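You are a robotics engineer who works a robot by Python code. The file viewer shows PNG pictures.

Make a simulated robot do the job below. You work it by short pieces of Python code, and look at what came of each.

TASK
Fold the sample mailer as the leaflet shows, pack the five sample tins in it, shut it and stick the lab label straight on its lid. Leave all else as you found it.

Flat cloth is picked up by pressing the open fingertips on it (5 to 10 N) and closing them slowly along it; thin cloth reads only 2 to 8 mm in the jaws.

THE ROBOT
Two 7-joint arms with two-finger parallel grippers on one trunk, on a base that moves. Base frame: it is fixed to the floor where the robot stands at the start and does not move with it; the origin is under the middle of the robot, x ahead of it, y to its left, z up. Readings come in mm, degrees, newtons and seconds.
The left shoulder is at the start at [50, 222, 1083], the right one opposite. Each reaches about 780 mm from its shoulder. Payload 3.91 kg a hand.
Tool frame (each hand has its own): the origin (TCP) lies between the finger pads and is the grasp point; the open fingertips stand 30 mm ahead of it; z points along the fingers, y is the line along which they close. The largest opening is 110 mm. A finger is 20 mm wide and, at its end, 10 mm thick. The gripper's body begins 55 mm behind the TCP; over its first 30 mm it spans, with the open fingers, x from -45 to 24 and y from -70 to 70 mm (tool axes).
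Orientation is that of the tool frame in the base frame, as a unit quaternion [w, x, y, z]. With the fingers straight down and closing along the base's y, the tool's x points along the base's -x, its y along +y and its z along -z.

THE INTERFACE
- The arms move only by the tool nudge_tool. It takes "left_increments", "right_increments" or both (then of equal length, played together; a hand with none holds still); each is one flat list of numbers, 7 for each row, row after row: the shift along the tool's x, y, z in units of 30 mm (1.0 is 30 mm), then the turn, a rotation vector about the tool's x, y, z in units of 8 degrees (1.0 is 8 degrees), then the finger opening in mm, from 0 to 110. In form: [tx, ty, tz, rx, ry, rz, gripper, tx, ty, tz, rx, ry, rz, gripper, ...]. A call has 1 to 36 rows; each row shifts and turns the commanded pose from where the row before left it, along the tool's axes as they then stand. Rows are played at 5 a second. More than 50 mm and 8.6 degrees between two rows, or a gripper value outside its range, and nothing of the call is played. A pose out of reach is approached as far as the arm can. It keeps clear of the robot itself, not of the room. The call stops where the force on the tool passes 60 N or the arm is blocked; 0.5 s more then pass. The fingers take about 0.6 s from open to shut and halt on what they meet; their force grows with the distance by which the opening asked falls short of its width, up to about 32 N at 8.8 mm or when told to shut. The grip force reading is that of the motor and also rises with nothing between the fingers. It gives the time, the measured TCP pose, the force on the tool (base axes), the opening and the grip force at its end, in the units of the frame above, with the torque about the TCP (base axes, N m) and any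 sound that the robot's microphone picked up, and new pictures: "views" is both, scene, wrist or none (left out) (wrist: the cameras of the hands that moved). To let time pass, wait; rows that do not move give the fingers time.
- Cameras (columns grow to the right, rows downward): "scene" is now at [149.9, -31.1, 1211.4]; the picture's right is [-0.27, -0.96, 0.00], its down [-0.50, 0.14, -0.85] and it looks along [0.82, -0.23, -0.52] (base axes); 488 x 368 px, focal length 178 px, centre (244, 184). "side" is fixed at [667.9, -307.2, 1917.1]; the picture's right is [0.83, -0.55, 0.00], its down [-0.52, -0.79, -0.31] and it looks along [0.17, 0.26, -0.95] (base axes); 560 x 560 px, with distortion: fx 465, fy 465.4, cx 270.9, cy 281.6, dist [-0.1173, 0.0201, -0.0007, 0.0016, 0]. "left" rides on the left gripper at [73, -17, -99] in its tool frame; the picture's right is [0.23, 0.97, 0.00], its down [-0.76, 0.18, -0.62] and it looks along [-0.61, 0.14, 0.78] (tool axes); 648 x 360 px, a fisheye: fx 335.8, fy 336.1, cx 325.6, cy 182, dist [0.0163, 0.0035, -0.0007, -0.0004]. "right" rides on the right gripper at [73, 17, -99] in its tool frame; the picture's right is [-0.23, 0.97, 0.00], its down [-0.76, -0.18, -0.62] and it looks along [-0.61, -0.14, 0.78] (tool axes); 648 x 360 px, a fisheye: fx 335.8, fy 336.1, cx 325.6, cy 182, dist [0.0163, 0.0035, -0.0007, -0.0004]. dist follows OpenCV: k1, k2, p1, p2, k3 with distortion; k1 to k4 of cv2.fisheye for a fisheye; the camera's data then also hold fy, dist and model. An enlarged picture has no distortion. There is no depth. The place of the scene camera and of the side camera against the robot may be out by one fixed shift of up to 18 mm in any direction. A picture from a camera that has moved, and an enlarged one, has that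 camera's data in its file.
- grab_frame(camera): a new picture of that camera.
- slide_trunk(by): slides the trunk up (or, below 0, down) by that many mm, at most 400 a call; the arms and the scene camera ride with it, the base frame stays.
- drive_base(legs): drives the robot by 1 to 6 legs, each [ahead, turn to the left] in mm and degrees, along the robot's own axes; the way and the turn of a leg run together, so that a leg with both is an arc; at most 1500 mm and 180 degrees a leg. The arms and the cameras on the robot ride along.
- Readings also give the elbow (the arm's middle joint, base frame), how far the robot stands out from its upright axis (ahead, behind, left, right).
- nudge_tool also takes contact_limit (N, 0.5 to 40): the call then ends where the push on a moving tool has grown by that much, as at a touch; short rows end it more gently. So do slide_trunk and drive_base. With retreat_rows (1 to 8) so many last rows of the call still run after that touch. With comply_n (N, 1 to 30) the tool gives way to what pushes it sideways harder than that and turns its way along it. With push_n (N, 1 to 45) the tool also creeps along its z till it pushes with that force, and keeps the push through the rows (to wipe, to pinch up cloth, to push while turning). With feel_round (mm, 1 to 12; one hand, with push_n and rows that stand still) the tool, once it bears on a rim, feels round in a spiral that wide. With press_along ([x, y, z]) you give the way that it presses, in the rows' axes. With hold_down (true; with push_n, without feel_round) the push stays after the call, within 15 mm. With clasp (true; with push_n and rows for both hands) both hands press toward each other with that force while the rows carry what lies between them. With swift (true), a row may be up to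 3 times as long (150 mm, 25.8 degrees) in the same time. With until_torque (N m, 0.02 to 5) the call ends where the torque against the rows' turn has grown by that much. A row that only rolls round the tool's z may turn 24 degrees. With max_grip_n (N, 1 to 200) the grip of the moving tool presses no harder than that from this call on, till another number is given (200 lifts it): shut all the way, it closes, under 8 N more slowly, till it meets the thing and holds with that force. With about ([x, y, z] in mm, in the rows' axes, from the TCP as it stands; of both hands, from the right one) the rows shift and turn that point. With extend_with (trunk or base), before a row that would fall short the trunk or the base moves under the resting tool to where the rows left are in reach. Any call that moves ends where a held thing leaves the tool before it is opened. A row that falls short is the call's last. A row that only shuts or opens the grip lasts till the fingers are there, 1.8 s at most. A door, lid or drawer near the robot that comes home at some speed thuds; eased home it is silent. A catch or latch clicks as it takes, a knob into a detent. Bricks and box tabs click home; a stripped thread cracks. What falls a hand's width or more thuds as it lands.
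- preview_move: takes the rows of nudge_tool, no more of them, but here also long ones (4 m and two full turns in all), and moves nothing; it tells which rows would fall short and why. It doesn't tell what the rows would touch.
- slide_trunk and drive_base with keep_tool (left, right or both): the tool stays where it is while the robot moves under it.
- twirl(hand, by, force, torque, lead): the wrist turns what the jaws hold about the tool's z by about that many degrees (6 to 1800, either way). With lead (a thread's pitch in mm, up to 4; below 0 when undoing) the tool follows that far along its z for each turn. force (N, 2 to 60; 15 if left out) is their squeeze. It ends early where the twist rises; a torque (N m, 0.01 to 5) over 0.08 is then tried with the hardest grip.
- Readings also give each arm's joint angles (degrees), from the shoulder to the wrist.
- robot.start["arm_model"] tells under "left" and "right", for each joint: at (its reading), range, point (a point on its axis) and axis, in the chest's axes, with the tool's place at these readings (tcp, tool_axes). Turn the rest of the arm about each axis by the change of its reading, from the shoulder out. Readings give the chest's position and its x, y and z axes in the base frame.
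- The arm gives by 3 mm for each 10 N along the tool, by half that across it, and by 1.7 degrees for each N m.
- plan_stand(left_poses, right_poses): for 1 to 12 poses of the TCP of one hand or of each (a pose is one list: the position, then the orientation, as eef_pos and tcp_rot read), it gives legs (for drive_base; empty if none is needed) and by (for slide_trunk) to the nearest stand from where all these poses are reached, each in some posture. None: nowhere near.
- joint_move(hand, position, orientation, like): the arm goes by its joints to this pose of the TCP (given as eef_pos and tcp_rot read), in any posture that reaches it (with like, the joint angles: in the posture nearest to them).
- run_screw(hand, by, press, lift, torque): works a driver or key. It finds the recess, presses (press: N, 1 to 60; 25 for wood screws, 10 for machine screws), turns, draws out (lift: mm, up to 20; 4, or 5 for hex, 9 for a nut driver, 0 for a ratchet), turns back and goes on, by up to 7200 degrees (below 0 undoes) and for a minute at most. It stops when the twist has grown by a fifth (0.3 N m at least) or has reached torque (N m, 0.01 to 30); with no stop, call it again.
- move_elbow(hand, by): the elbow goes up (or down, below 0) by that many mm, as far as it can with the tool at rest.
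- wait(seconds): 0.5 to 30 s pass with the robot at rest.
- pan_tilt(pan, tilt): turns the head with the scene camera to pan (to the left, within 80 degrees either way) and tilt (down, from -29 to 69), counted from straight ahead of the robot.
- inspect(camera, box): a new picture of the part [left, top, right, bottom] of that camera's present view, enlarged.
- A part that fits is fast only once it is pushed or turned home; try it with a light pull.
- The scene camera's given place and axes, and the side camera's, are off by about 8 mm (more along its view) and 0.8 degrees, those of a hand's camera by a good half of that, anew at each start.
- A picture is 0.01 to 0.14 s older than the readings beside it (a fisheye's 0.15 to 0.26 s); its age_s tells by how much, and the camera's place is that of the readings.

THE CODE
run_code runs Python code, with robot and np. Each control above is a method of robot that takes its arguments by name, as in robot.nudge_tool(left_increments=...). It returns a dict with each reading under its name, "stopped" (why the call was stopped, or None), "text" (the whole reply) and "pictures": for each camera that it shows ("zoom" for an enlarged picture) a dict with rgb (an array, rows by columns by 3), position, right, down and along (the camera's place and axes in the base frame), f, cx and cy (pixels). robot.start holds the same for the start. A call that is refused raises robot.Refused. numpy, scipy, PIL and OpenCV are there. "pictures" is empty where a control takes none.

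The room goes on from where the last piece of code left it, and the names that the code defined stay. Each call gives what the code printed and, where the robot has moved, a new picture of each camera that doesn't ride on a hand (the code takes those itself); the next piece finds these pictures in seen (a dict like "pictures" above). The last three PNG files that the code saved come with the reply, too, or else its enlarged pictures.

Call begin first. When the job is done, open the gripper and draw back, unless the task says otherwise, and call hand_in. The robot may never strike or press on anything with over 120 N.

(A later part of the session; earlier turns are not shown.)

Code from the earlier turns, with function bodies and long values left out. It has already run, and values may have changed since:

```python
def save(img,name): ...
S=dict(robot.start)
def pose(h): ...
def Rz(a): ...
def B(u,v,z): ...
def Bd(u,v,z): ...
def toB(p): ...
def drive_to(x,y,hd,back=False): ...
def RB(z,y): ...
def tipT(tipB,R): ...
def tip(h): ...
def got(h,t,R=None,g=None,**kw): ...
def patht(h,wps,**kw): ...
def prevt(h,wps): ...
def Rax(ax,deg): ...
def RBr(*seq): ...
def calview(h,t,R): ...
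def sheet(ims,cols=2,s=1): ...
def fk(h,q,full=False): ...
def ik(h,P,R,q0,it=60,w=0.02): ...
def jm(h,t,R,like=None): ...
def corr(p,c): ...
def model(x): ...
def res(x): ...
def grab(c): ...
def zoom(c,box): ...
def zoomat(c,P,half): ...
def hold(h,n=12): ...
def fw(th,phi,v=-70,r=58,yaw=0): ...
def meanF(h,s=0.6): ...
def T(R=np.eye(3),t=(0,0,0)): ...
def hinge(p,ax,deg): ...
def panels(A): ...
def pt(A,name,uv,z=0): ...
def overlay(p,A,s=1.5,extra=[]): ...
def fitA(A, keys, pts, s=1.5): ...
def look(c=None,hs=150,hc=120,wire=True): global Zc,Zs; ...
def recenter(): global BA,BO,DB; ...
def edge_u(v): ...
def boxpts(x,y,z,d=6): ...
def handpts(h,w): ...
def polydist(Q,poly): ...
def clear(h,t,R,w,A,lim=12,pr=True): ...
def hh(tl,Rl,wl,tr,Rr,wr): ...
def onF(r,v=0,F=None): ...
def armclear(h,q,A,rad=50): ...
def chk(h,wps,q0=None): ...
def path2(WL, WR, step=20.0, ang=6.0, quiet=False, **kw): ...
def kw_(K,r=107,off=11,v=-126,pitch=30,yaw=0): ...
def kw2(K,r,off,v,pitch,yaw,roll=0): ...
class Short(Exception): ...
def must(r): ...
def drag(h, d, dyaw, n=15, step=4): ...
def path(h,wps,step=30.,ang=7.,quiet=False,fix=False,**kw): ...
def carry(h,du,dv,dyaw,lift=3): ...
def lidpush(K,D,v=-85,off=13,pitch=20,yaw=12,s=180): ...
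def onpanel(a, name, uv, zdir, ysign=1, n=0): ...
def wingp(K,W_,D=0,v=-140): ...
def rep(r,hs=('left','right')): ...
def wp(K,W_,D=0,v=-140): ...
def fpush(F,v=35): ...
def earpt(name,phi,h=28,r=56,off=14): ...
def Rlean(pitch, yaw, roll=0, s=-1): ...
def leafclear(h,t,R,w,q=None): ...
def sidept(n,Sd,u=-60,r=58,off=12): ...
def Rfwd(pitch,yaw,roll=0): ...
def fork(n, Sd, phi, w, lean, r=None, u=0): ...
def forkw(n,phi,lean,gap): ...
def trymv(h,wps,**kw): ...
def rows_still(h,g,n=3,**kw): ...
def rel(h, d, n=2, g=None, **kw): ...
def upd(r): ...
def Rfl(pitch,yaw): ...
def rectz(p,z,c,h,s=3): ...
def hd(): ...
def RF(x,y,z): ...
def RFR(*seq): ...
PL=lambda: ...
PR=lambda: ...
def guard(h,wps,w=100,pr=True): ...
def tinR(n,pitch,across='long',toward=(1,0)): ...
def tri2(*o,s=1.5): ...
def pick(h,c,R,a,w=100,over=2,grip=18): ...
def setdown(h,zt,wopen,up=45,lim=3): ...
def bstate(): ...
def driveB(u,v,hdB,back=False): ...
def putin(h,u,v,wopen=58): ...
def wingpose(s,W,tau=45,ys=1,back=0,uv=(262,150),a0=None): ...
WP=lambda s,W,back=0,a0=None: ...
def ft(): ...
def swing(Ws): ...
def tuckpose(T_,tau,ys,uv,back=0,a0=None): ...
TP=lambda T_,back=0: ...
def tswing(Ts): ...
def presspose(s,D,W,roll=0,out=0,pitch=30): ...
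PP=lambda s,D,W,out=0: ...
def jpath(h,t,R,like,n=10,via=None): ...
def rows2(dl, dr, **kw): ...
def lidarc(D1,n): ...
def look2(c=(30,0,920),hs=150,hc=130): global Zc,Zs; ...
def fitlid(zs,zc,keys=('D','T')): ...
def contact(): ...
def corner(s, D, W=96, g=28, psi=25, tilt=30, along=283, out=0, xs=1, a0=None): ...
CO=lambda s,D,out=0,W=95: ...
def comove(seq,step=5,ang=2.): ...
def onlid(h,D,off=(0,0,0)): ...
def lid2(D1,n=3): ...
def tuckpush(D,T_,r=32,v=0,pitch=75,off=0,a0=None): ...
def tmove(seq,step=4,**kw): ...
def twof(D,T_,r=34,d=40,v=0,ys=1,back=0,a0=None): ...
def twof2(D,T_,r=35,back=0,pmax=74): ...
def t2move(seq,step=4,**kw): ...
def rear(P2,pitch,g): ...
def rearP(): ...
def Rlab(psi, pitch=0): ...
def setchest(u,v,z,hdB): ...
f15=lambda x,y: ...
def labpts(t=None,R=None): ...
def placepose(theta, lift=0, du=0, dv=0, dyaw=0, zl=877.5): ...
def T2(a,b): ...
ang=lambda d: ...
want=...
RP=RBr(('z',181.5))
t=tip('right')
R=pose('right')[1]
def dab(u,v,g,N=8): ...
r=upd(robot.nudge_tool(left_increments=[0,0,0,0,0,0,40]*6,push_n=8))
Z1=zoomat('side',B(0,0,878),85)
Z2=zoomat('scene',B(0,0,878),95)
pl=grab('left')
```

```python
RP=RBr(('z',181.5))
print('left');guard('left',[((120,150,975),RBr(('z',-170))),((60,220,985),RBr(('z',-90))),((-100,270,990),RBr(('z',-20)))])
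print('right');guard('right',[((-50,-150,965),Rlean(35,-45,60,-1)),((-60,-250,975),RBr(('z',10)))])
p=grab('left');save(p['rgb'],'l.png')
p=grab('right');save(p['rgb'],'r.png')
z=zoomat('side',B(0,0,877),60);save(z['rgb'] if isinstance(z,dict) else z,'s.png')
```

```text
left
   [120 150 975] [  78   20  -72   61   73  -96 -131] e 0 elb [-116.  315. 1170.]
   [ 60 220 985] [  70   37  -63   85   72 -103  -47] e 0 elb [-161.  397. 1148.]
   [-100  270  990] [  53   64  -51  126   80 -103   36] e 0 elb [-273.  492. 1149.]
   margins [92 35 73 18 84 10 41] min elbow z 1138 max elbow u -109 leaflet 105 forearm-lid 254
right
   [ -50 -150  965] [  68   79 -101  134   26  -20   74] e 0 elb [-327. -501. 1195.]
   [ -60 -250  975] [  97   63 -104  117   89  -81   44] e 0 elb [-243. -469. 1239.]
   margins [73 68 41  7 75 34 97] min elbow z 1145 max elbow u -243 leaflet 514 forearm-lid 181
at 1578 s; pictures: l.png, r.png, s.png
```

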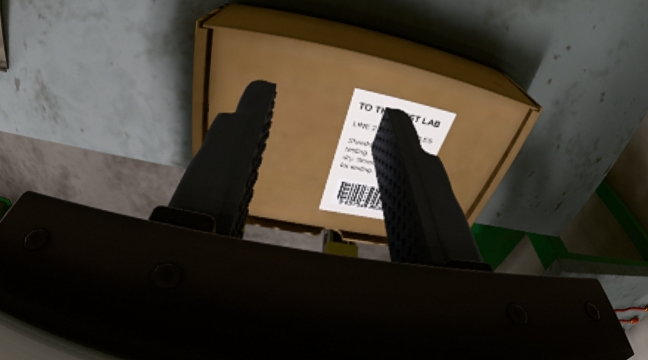

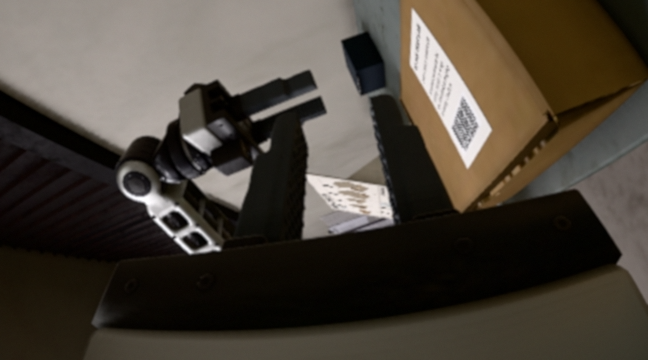

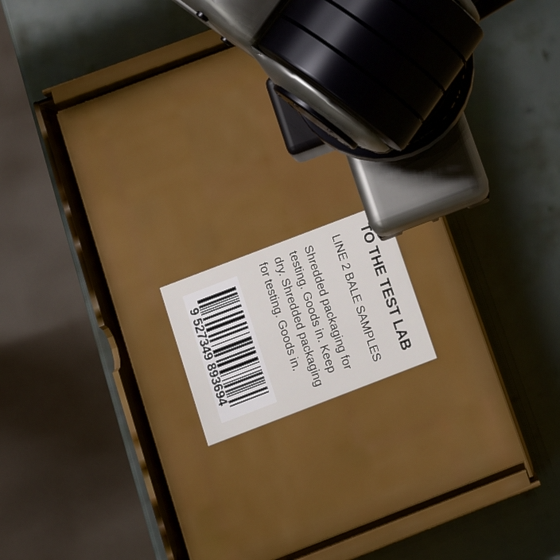

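```python
must(patht('left',[((120,150,980),RBr(('z',-170)),80),((60,220,990),RBr(('z',-90)),100),((-100,270,1000),RBr(('z',-20)),110)]))
must(patht('right',[((-50,-150,970),Rlean(35,-45,60,-1),50),((-60,-250,990),RBr(('z',10)),110)]))
print(tip('left'),tip('right'));bstate()
```

```text
left tip=[ -99.3  269.2 1001.6] z=[ 0.    0.01 -1.  ] y=[0.34 0.94 0.01] F=[-0.4 -0.2  0.2] w=110.0 g=0.1 J=[60, 65, -57, 126, 83, -102, 37] elb=[-271.  493. 1165.]
  TXT: ['stops so far: 2']
 right tip=[ -61.5 -249.9  990.6] z=[-0.  0. -1.] y=[-0.17  0.99  0.  ] F=[-0.1 -0.   0.1] w=109.8 g=0.1 J=[96, 64, -100, 118, 90, -85, 44] elb=[-248. -471. 1242.]
  TXT: ['stops so far: 2']
[ -98.88  268.89 1001.5 ] [ -61.49 -249.89  990.6 ]
axis B [-445.    9.] hd B 0.0 chest z 1227.5 [432.0, 293.0, 553.0, 545.0] None
at 1590 s; pictures: scene, side
```

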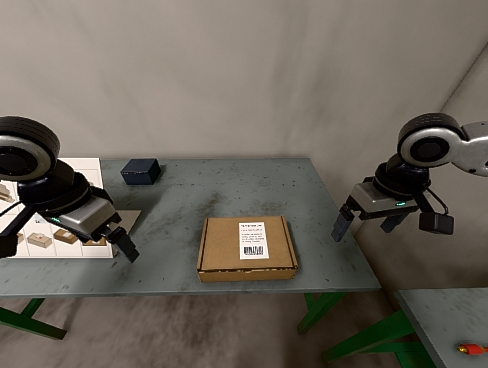

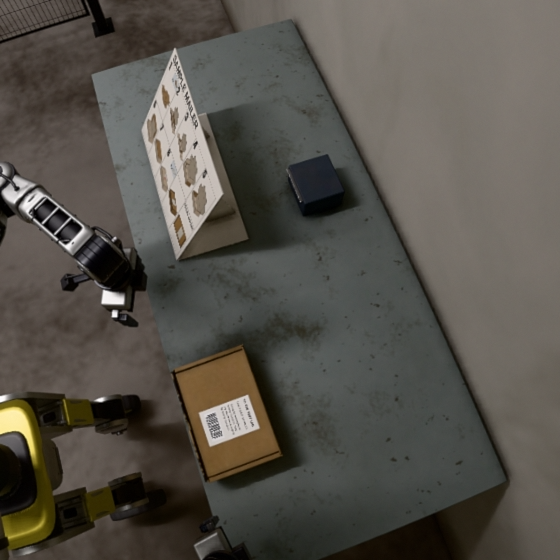

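```python
upd(robot.wait(seconds=8))
print(S.get('text','')[-400:])
z=zoomat('scene',B(0,0,865),70);save(z['rgb'],'a.png')
z=zoomat('side',B(0,0,877),90);save(z['rgb'],'b.png')
z=zoomat('scene',B(0,450,930),90);save(z['rgb'],'c.png')
```

```text
ght_width: 110.0
right_grip_force: 0.1
right_joint angles: [-23.5, 122.6, 21.7, 122.1, 113.4, -70.5, 40.8]
right_elbow: [133.6, -467.3, 1227.4]
trunk travel left (down, up): [-325.0, 157.0]
robot x, y, heading: [-0.7, 0.1, -0.0]
stands out: [448.0, 293.0, 301.0, 544.0]
chest position: [-0.4, -0.7, 1082.9]
chest axes: [[1.0, 0.0, 0.0], [0.0, 1.0, 0.0], [0.0, 0.0, 1.0]]
head pan, tilt: [-15.8, 31.3]
at 1598 s; pictures: scene, side, a.png, b.png, c.png
```

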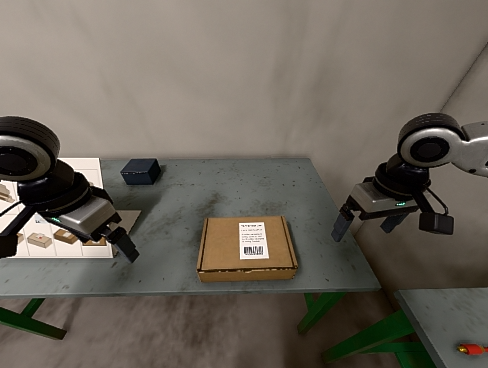

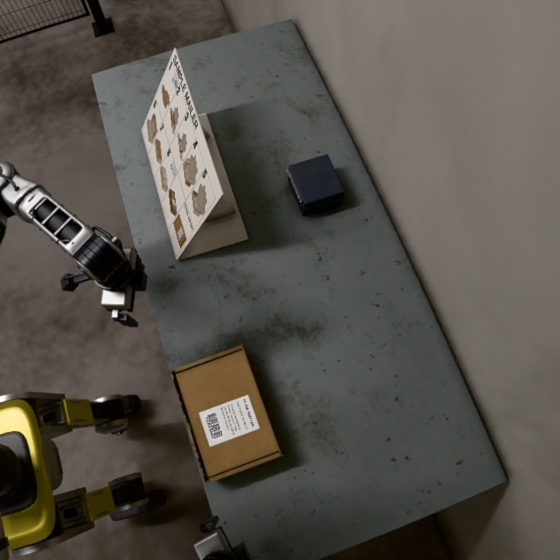

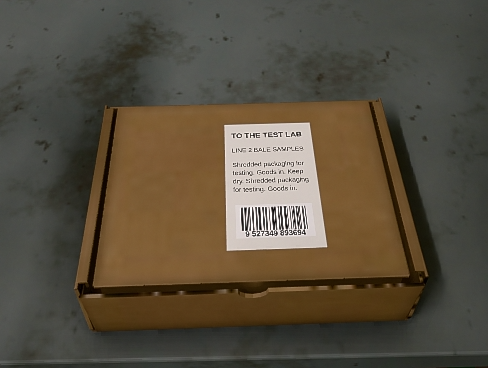

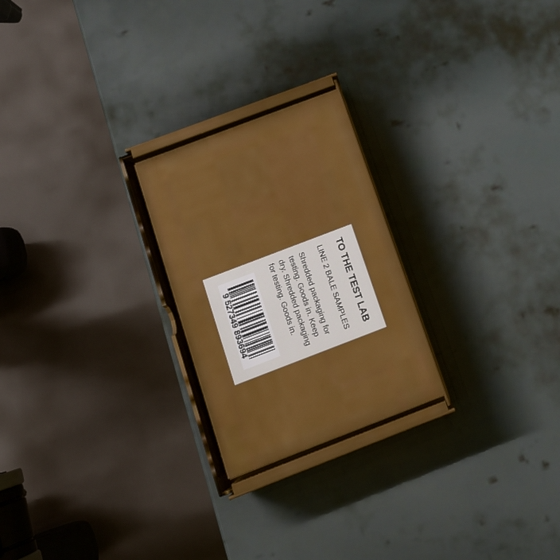

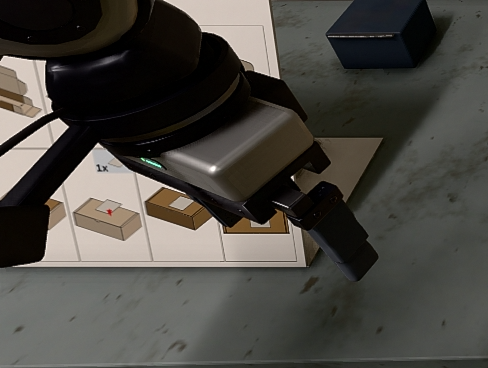

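Request:
hand_in()

```text
Handed in.
```

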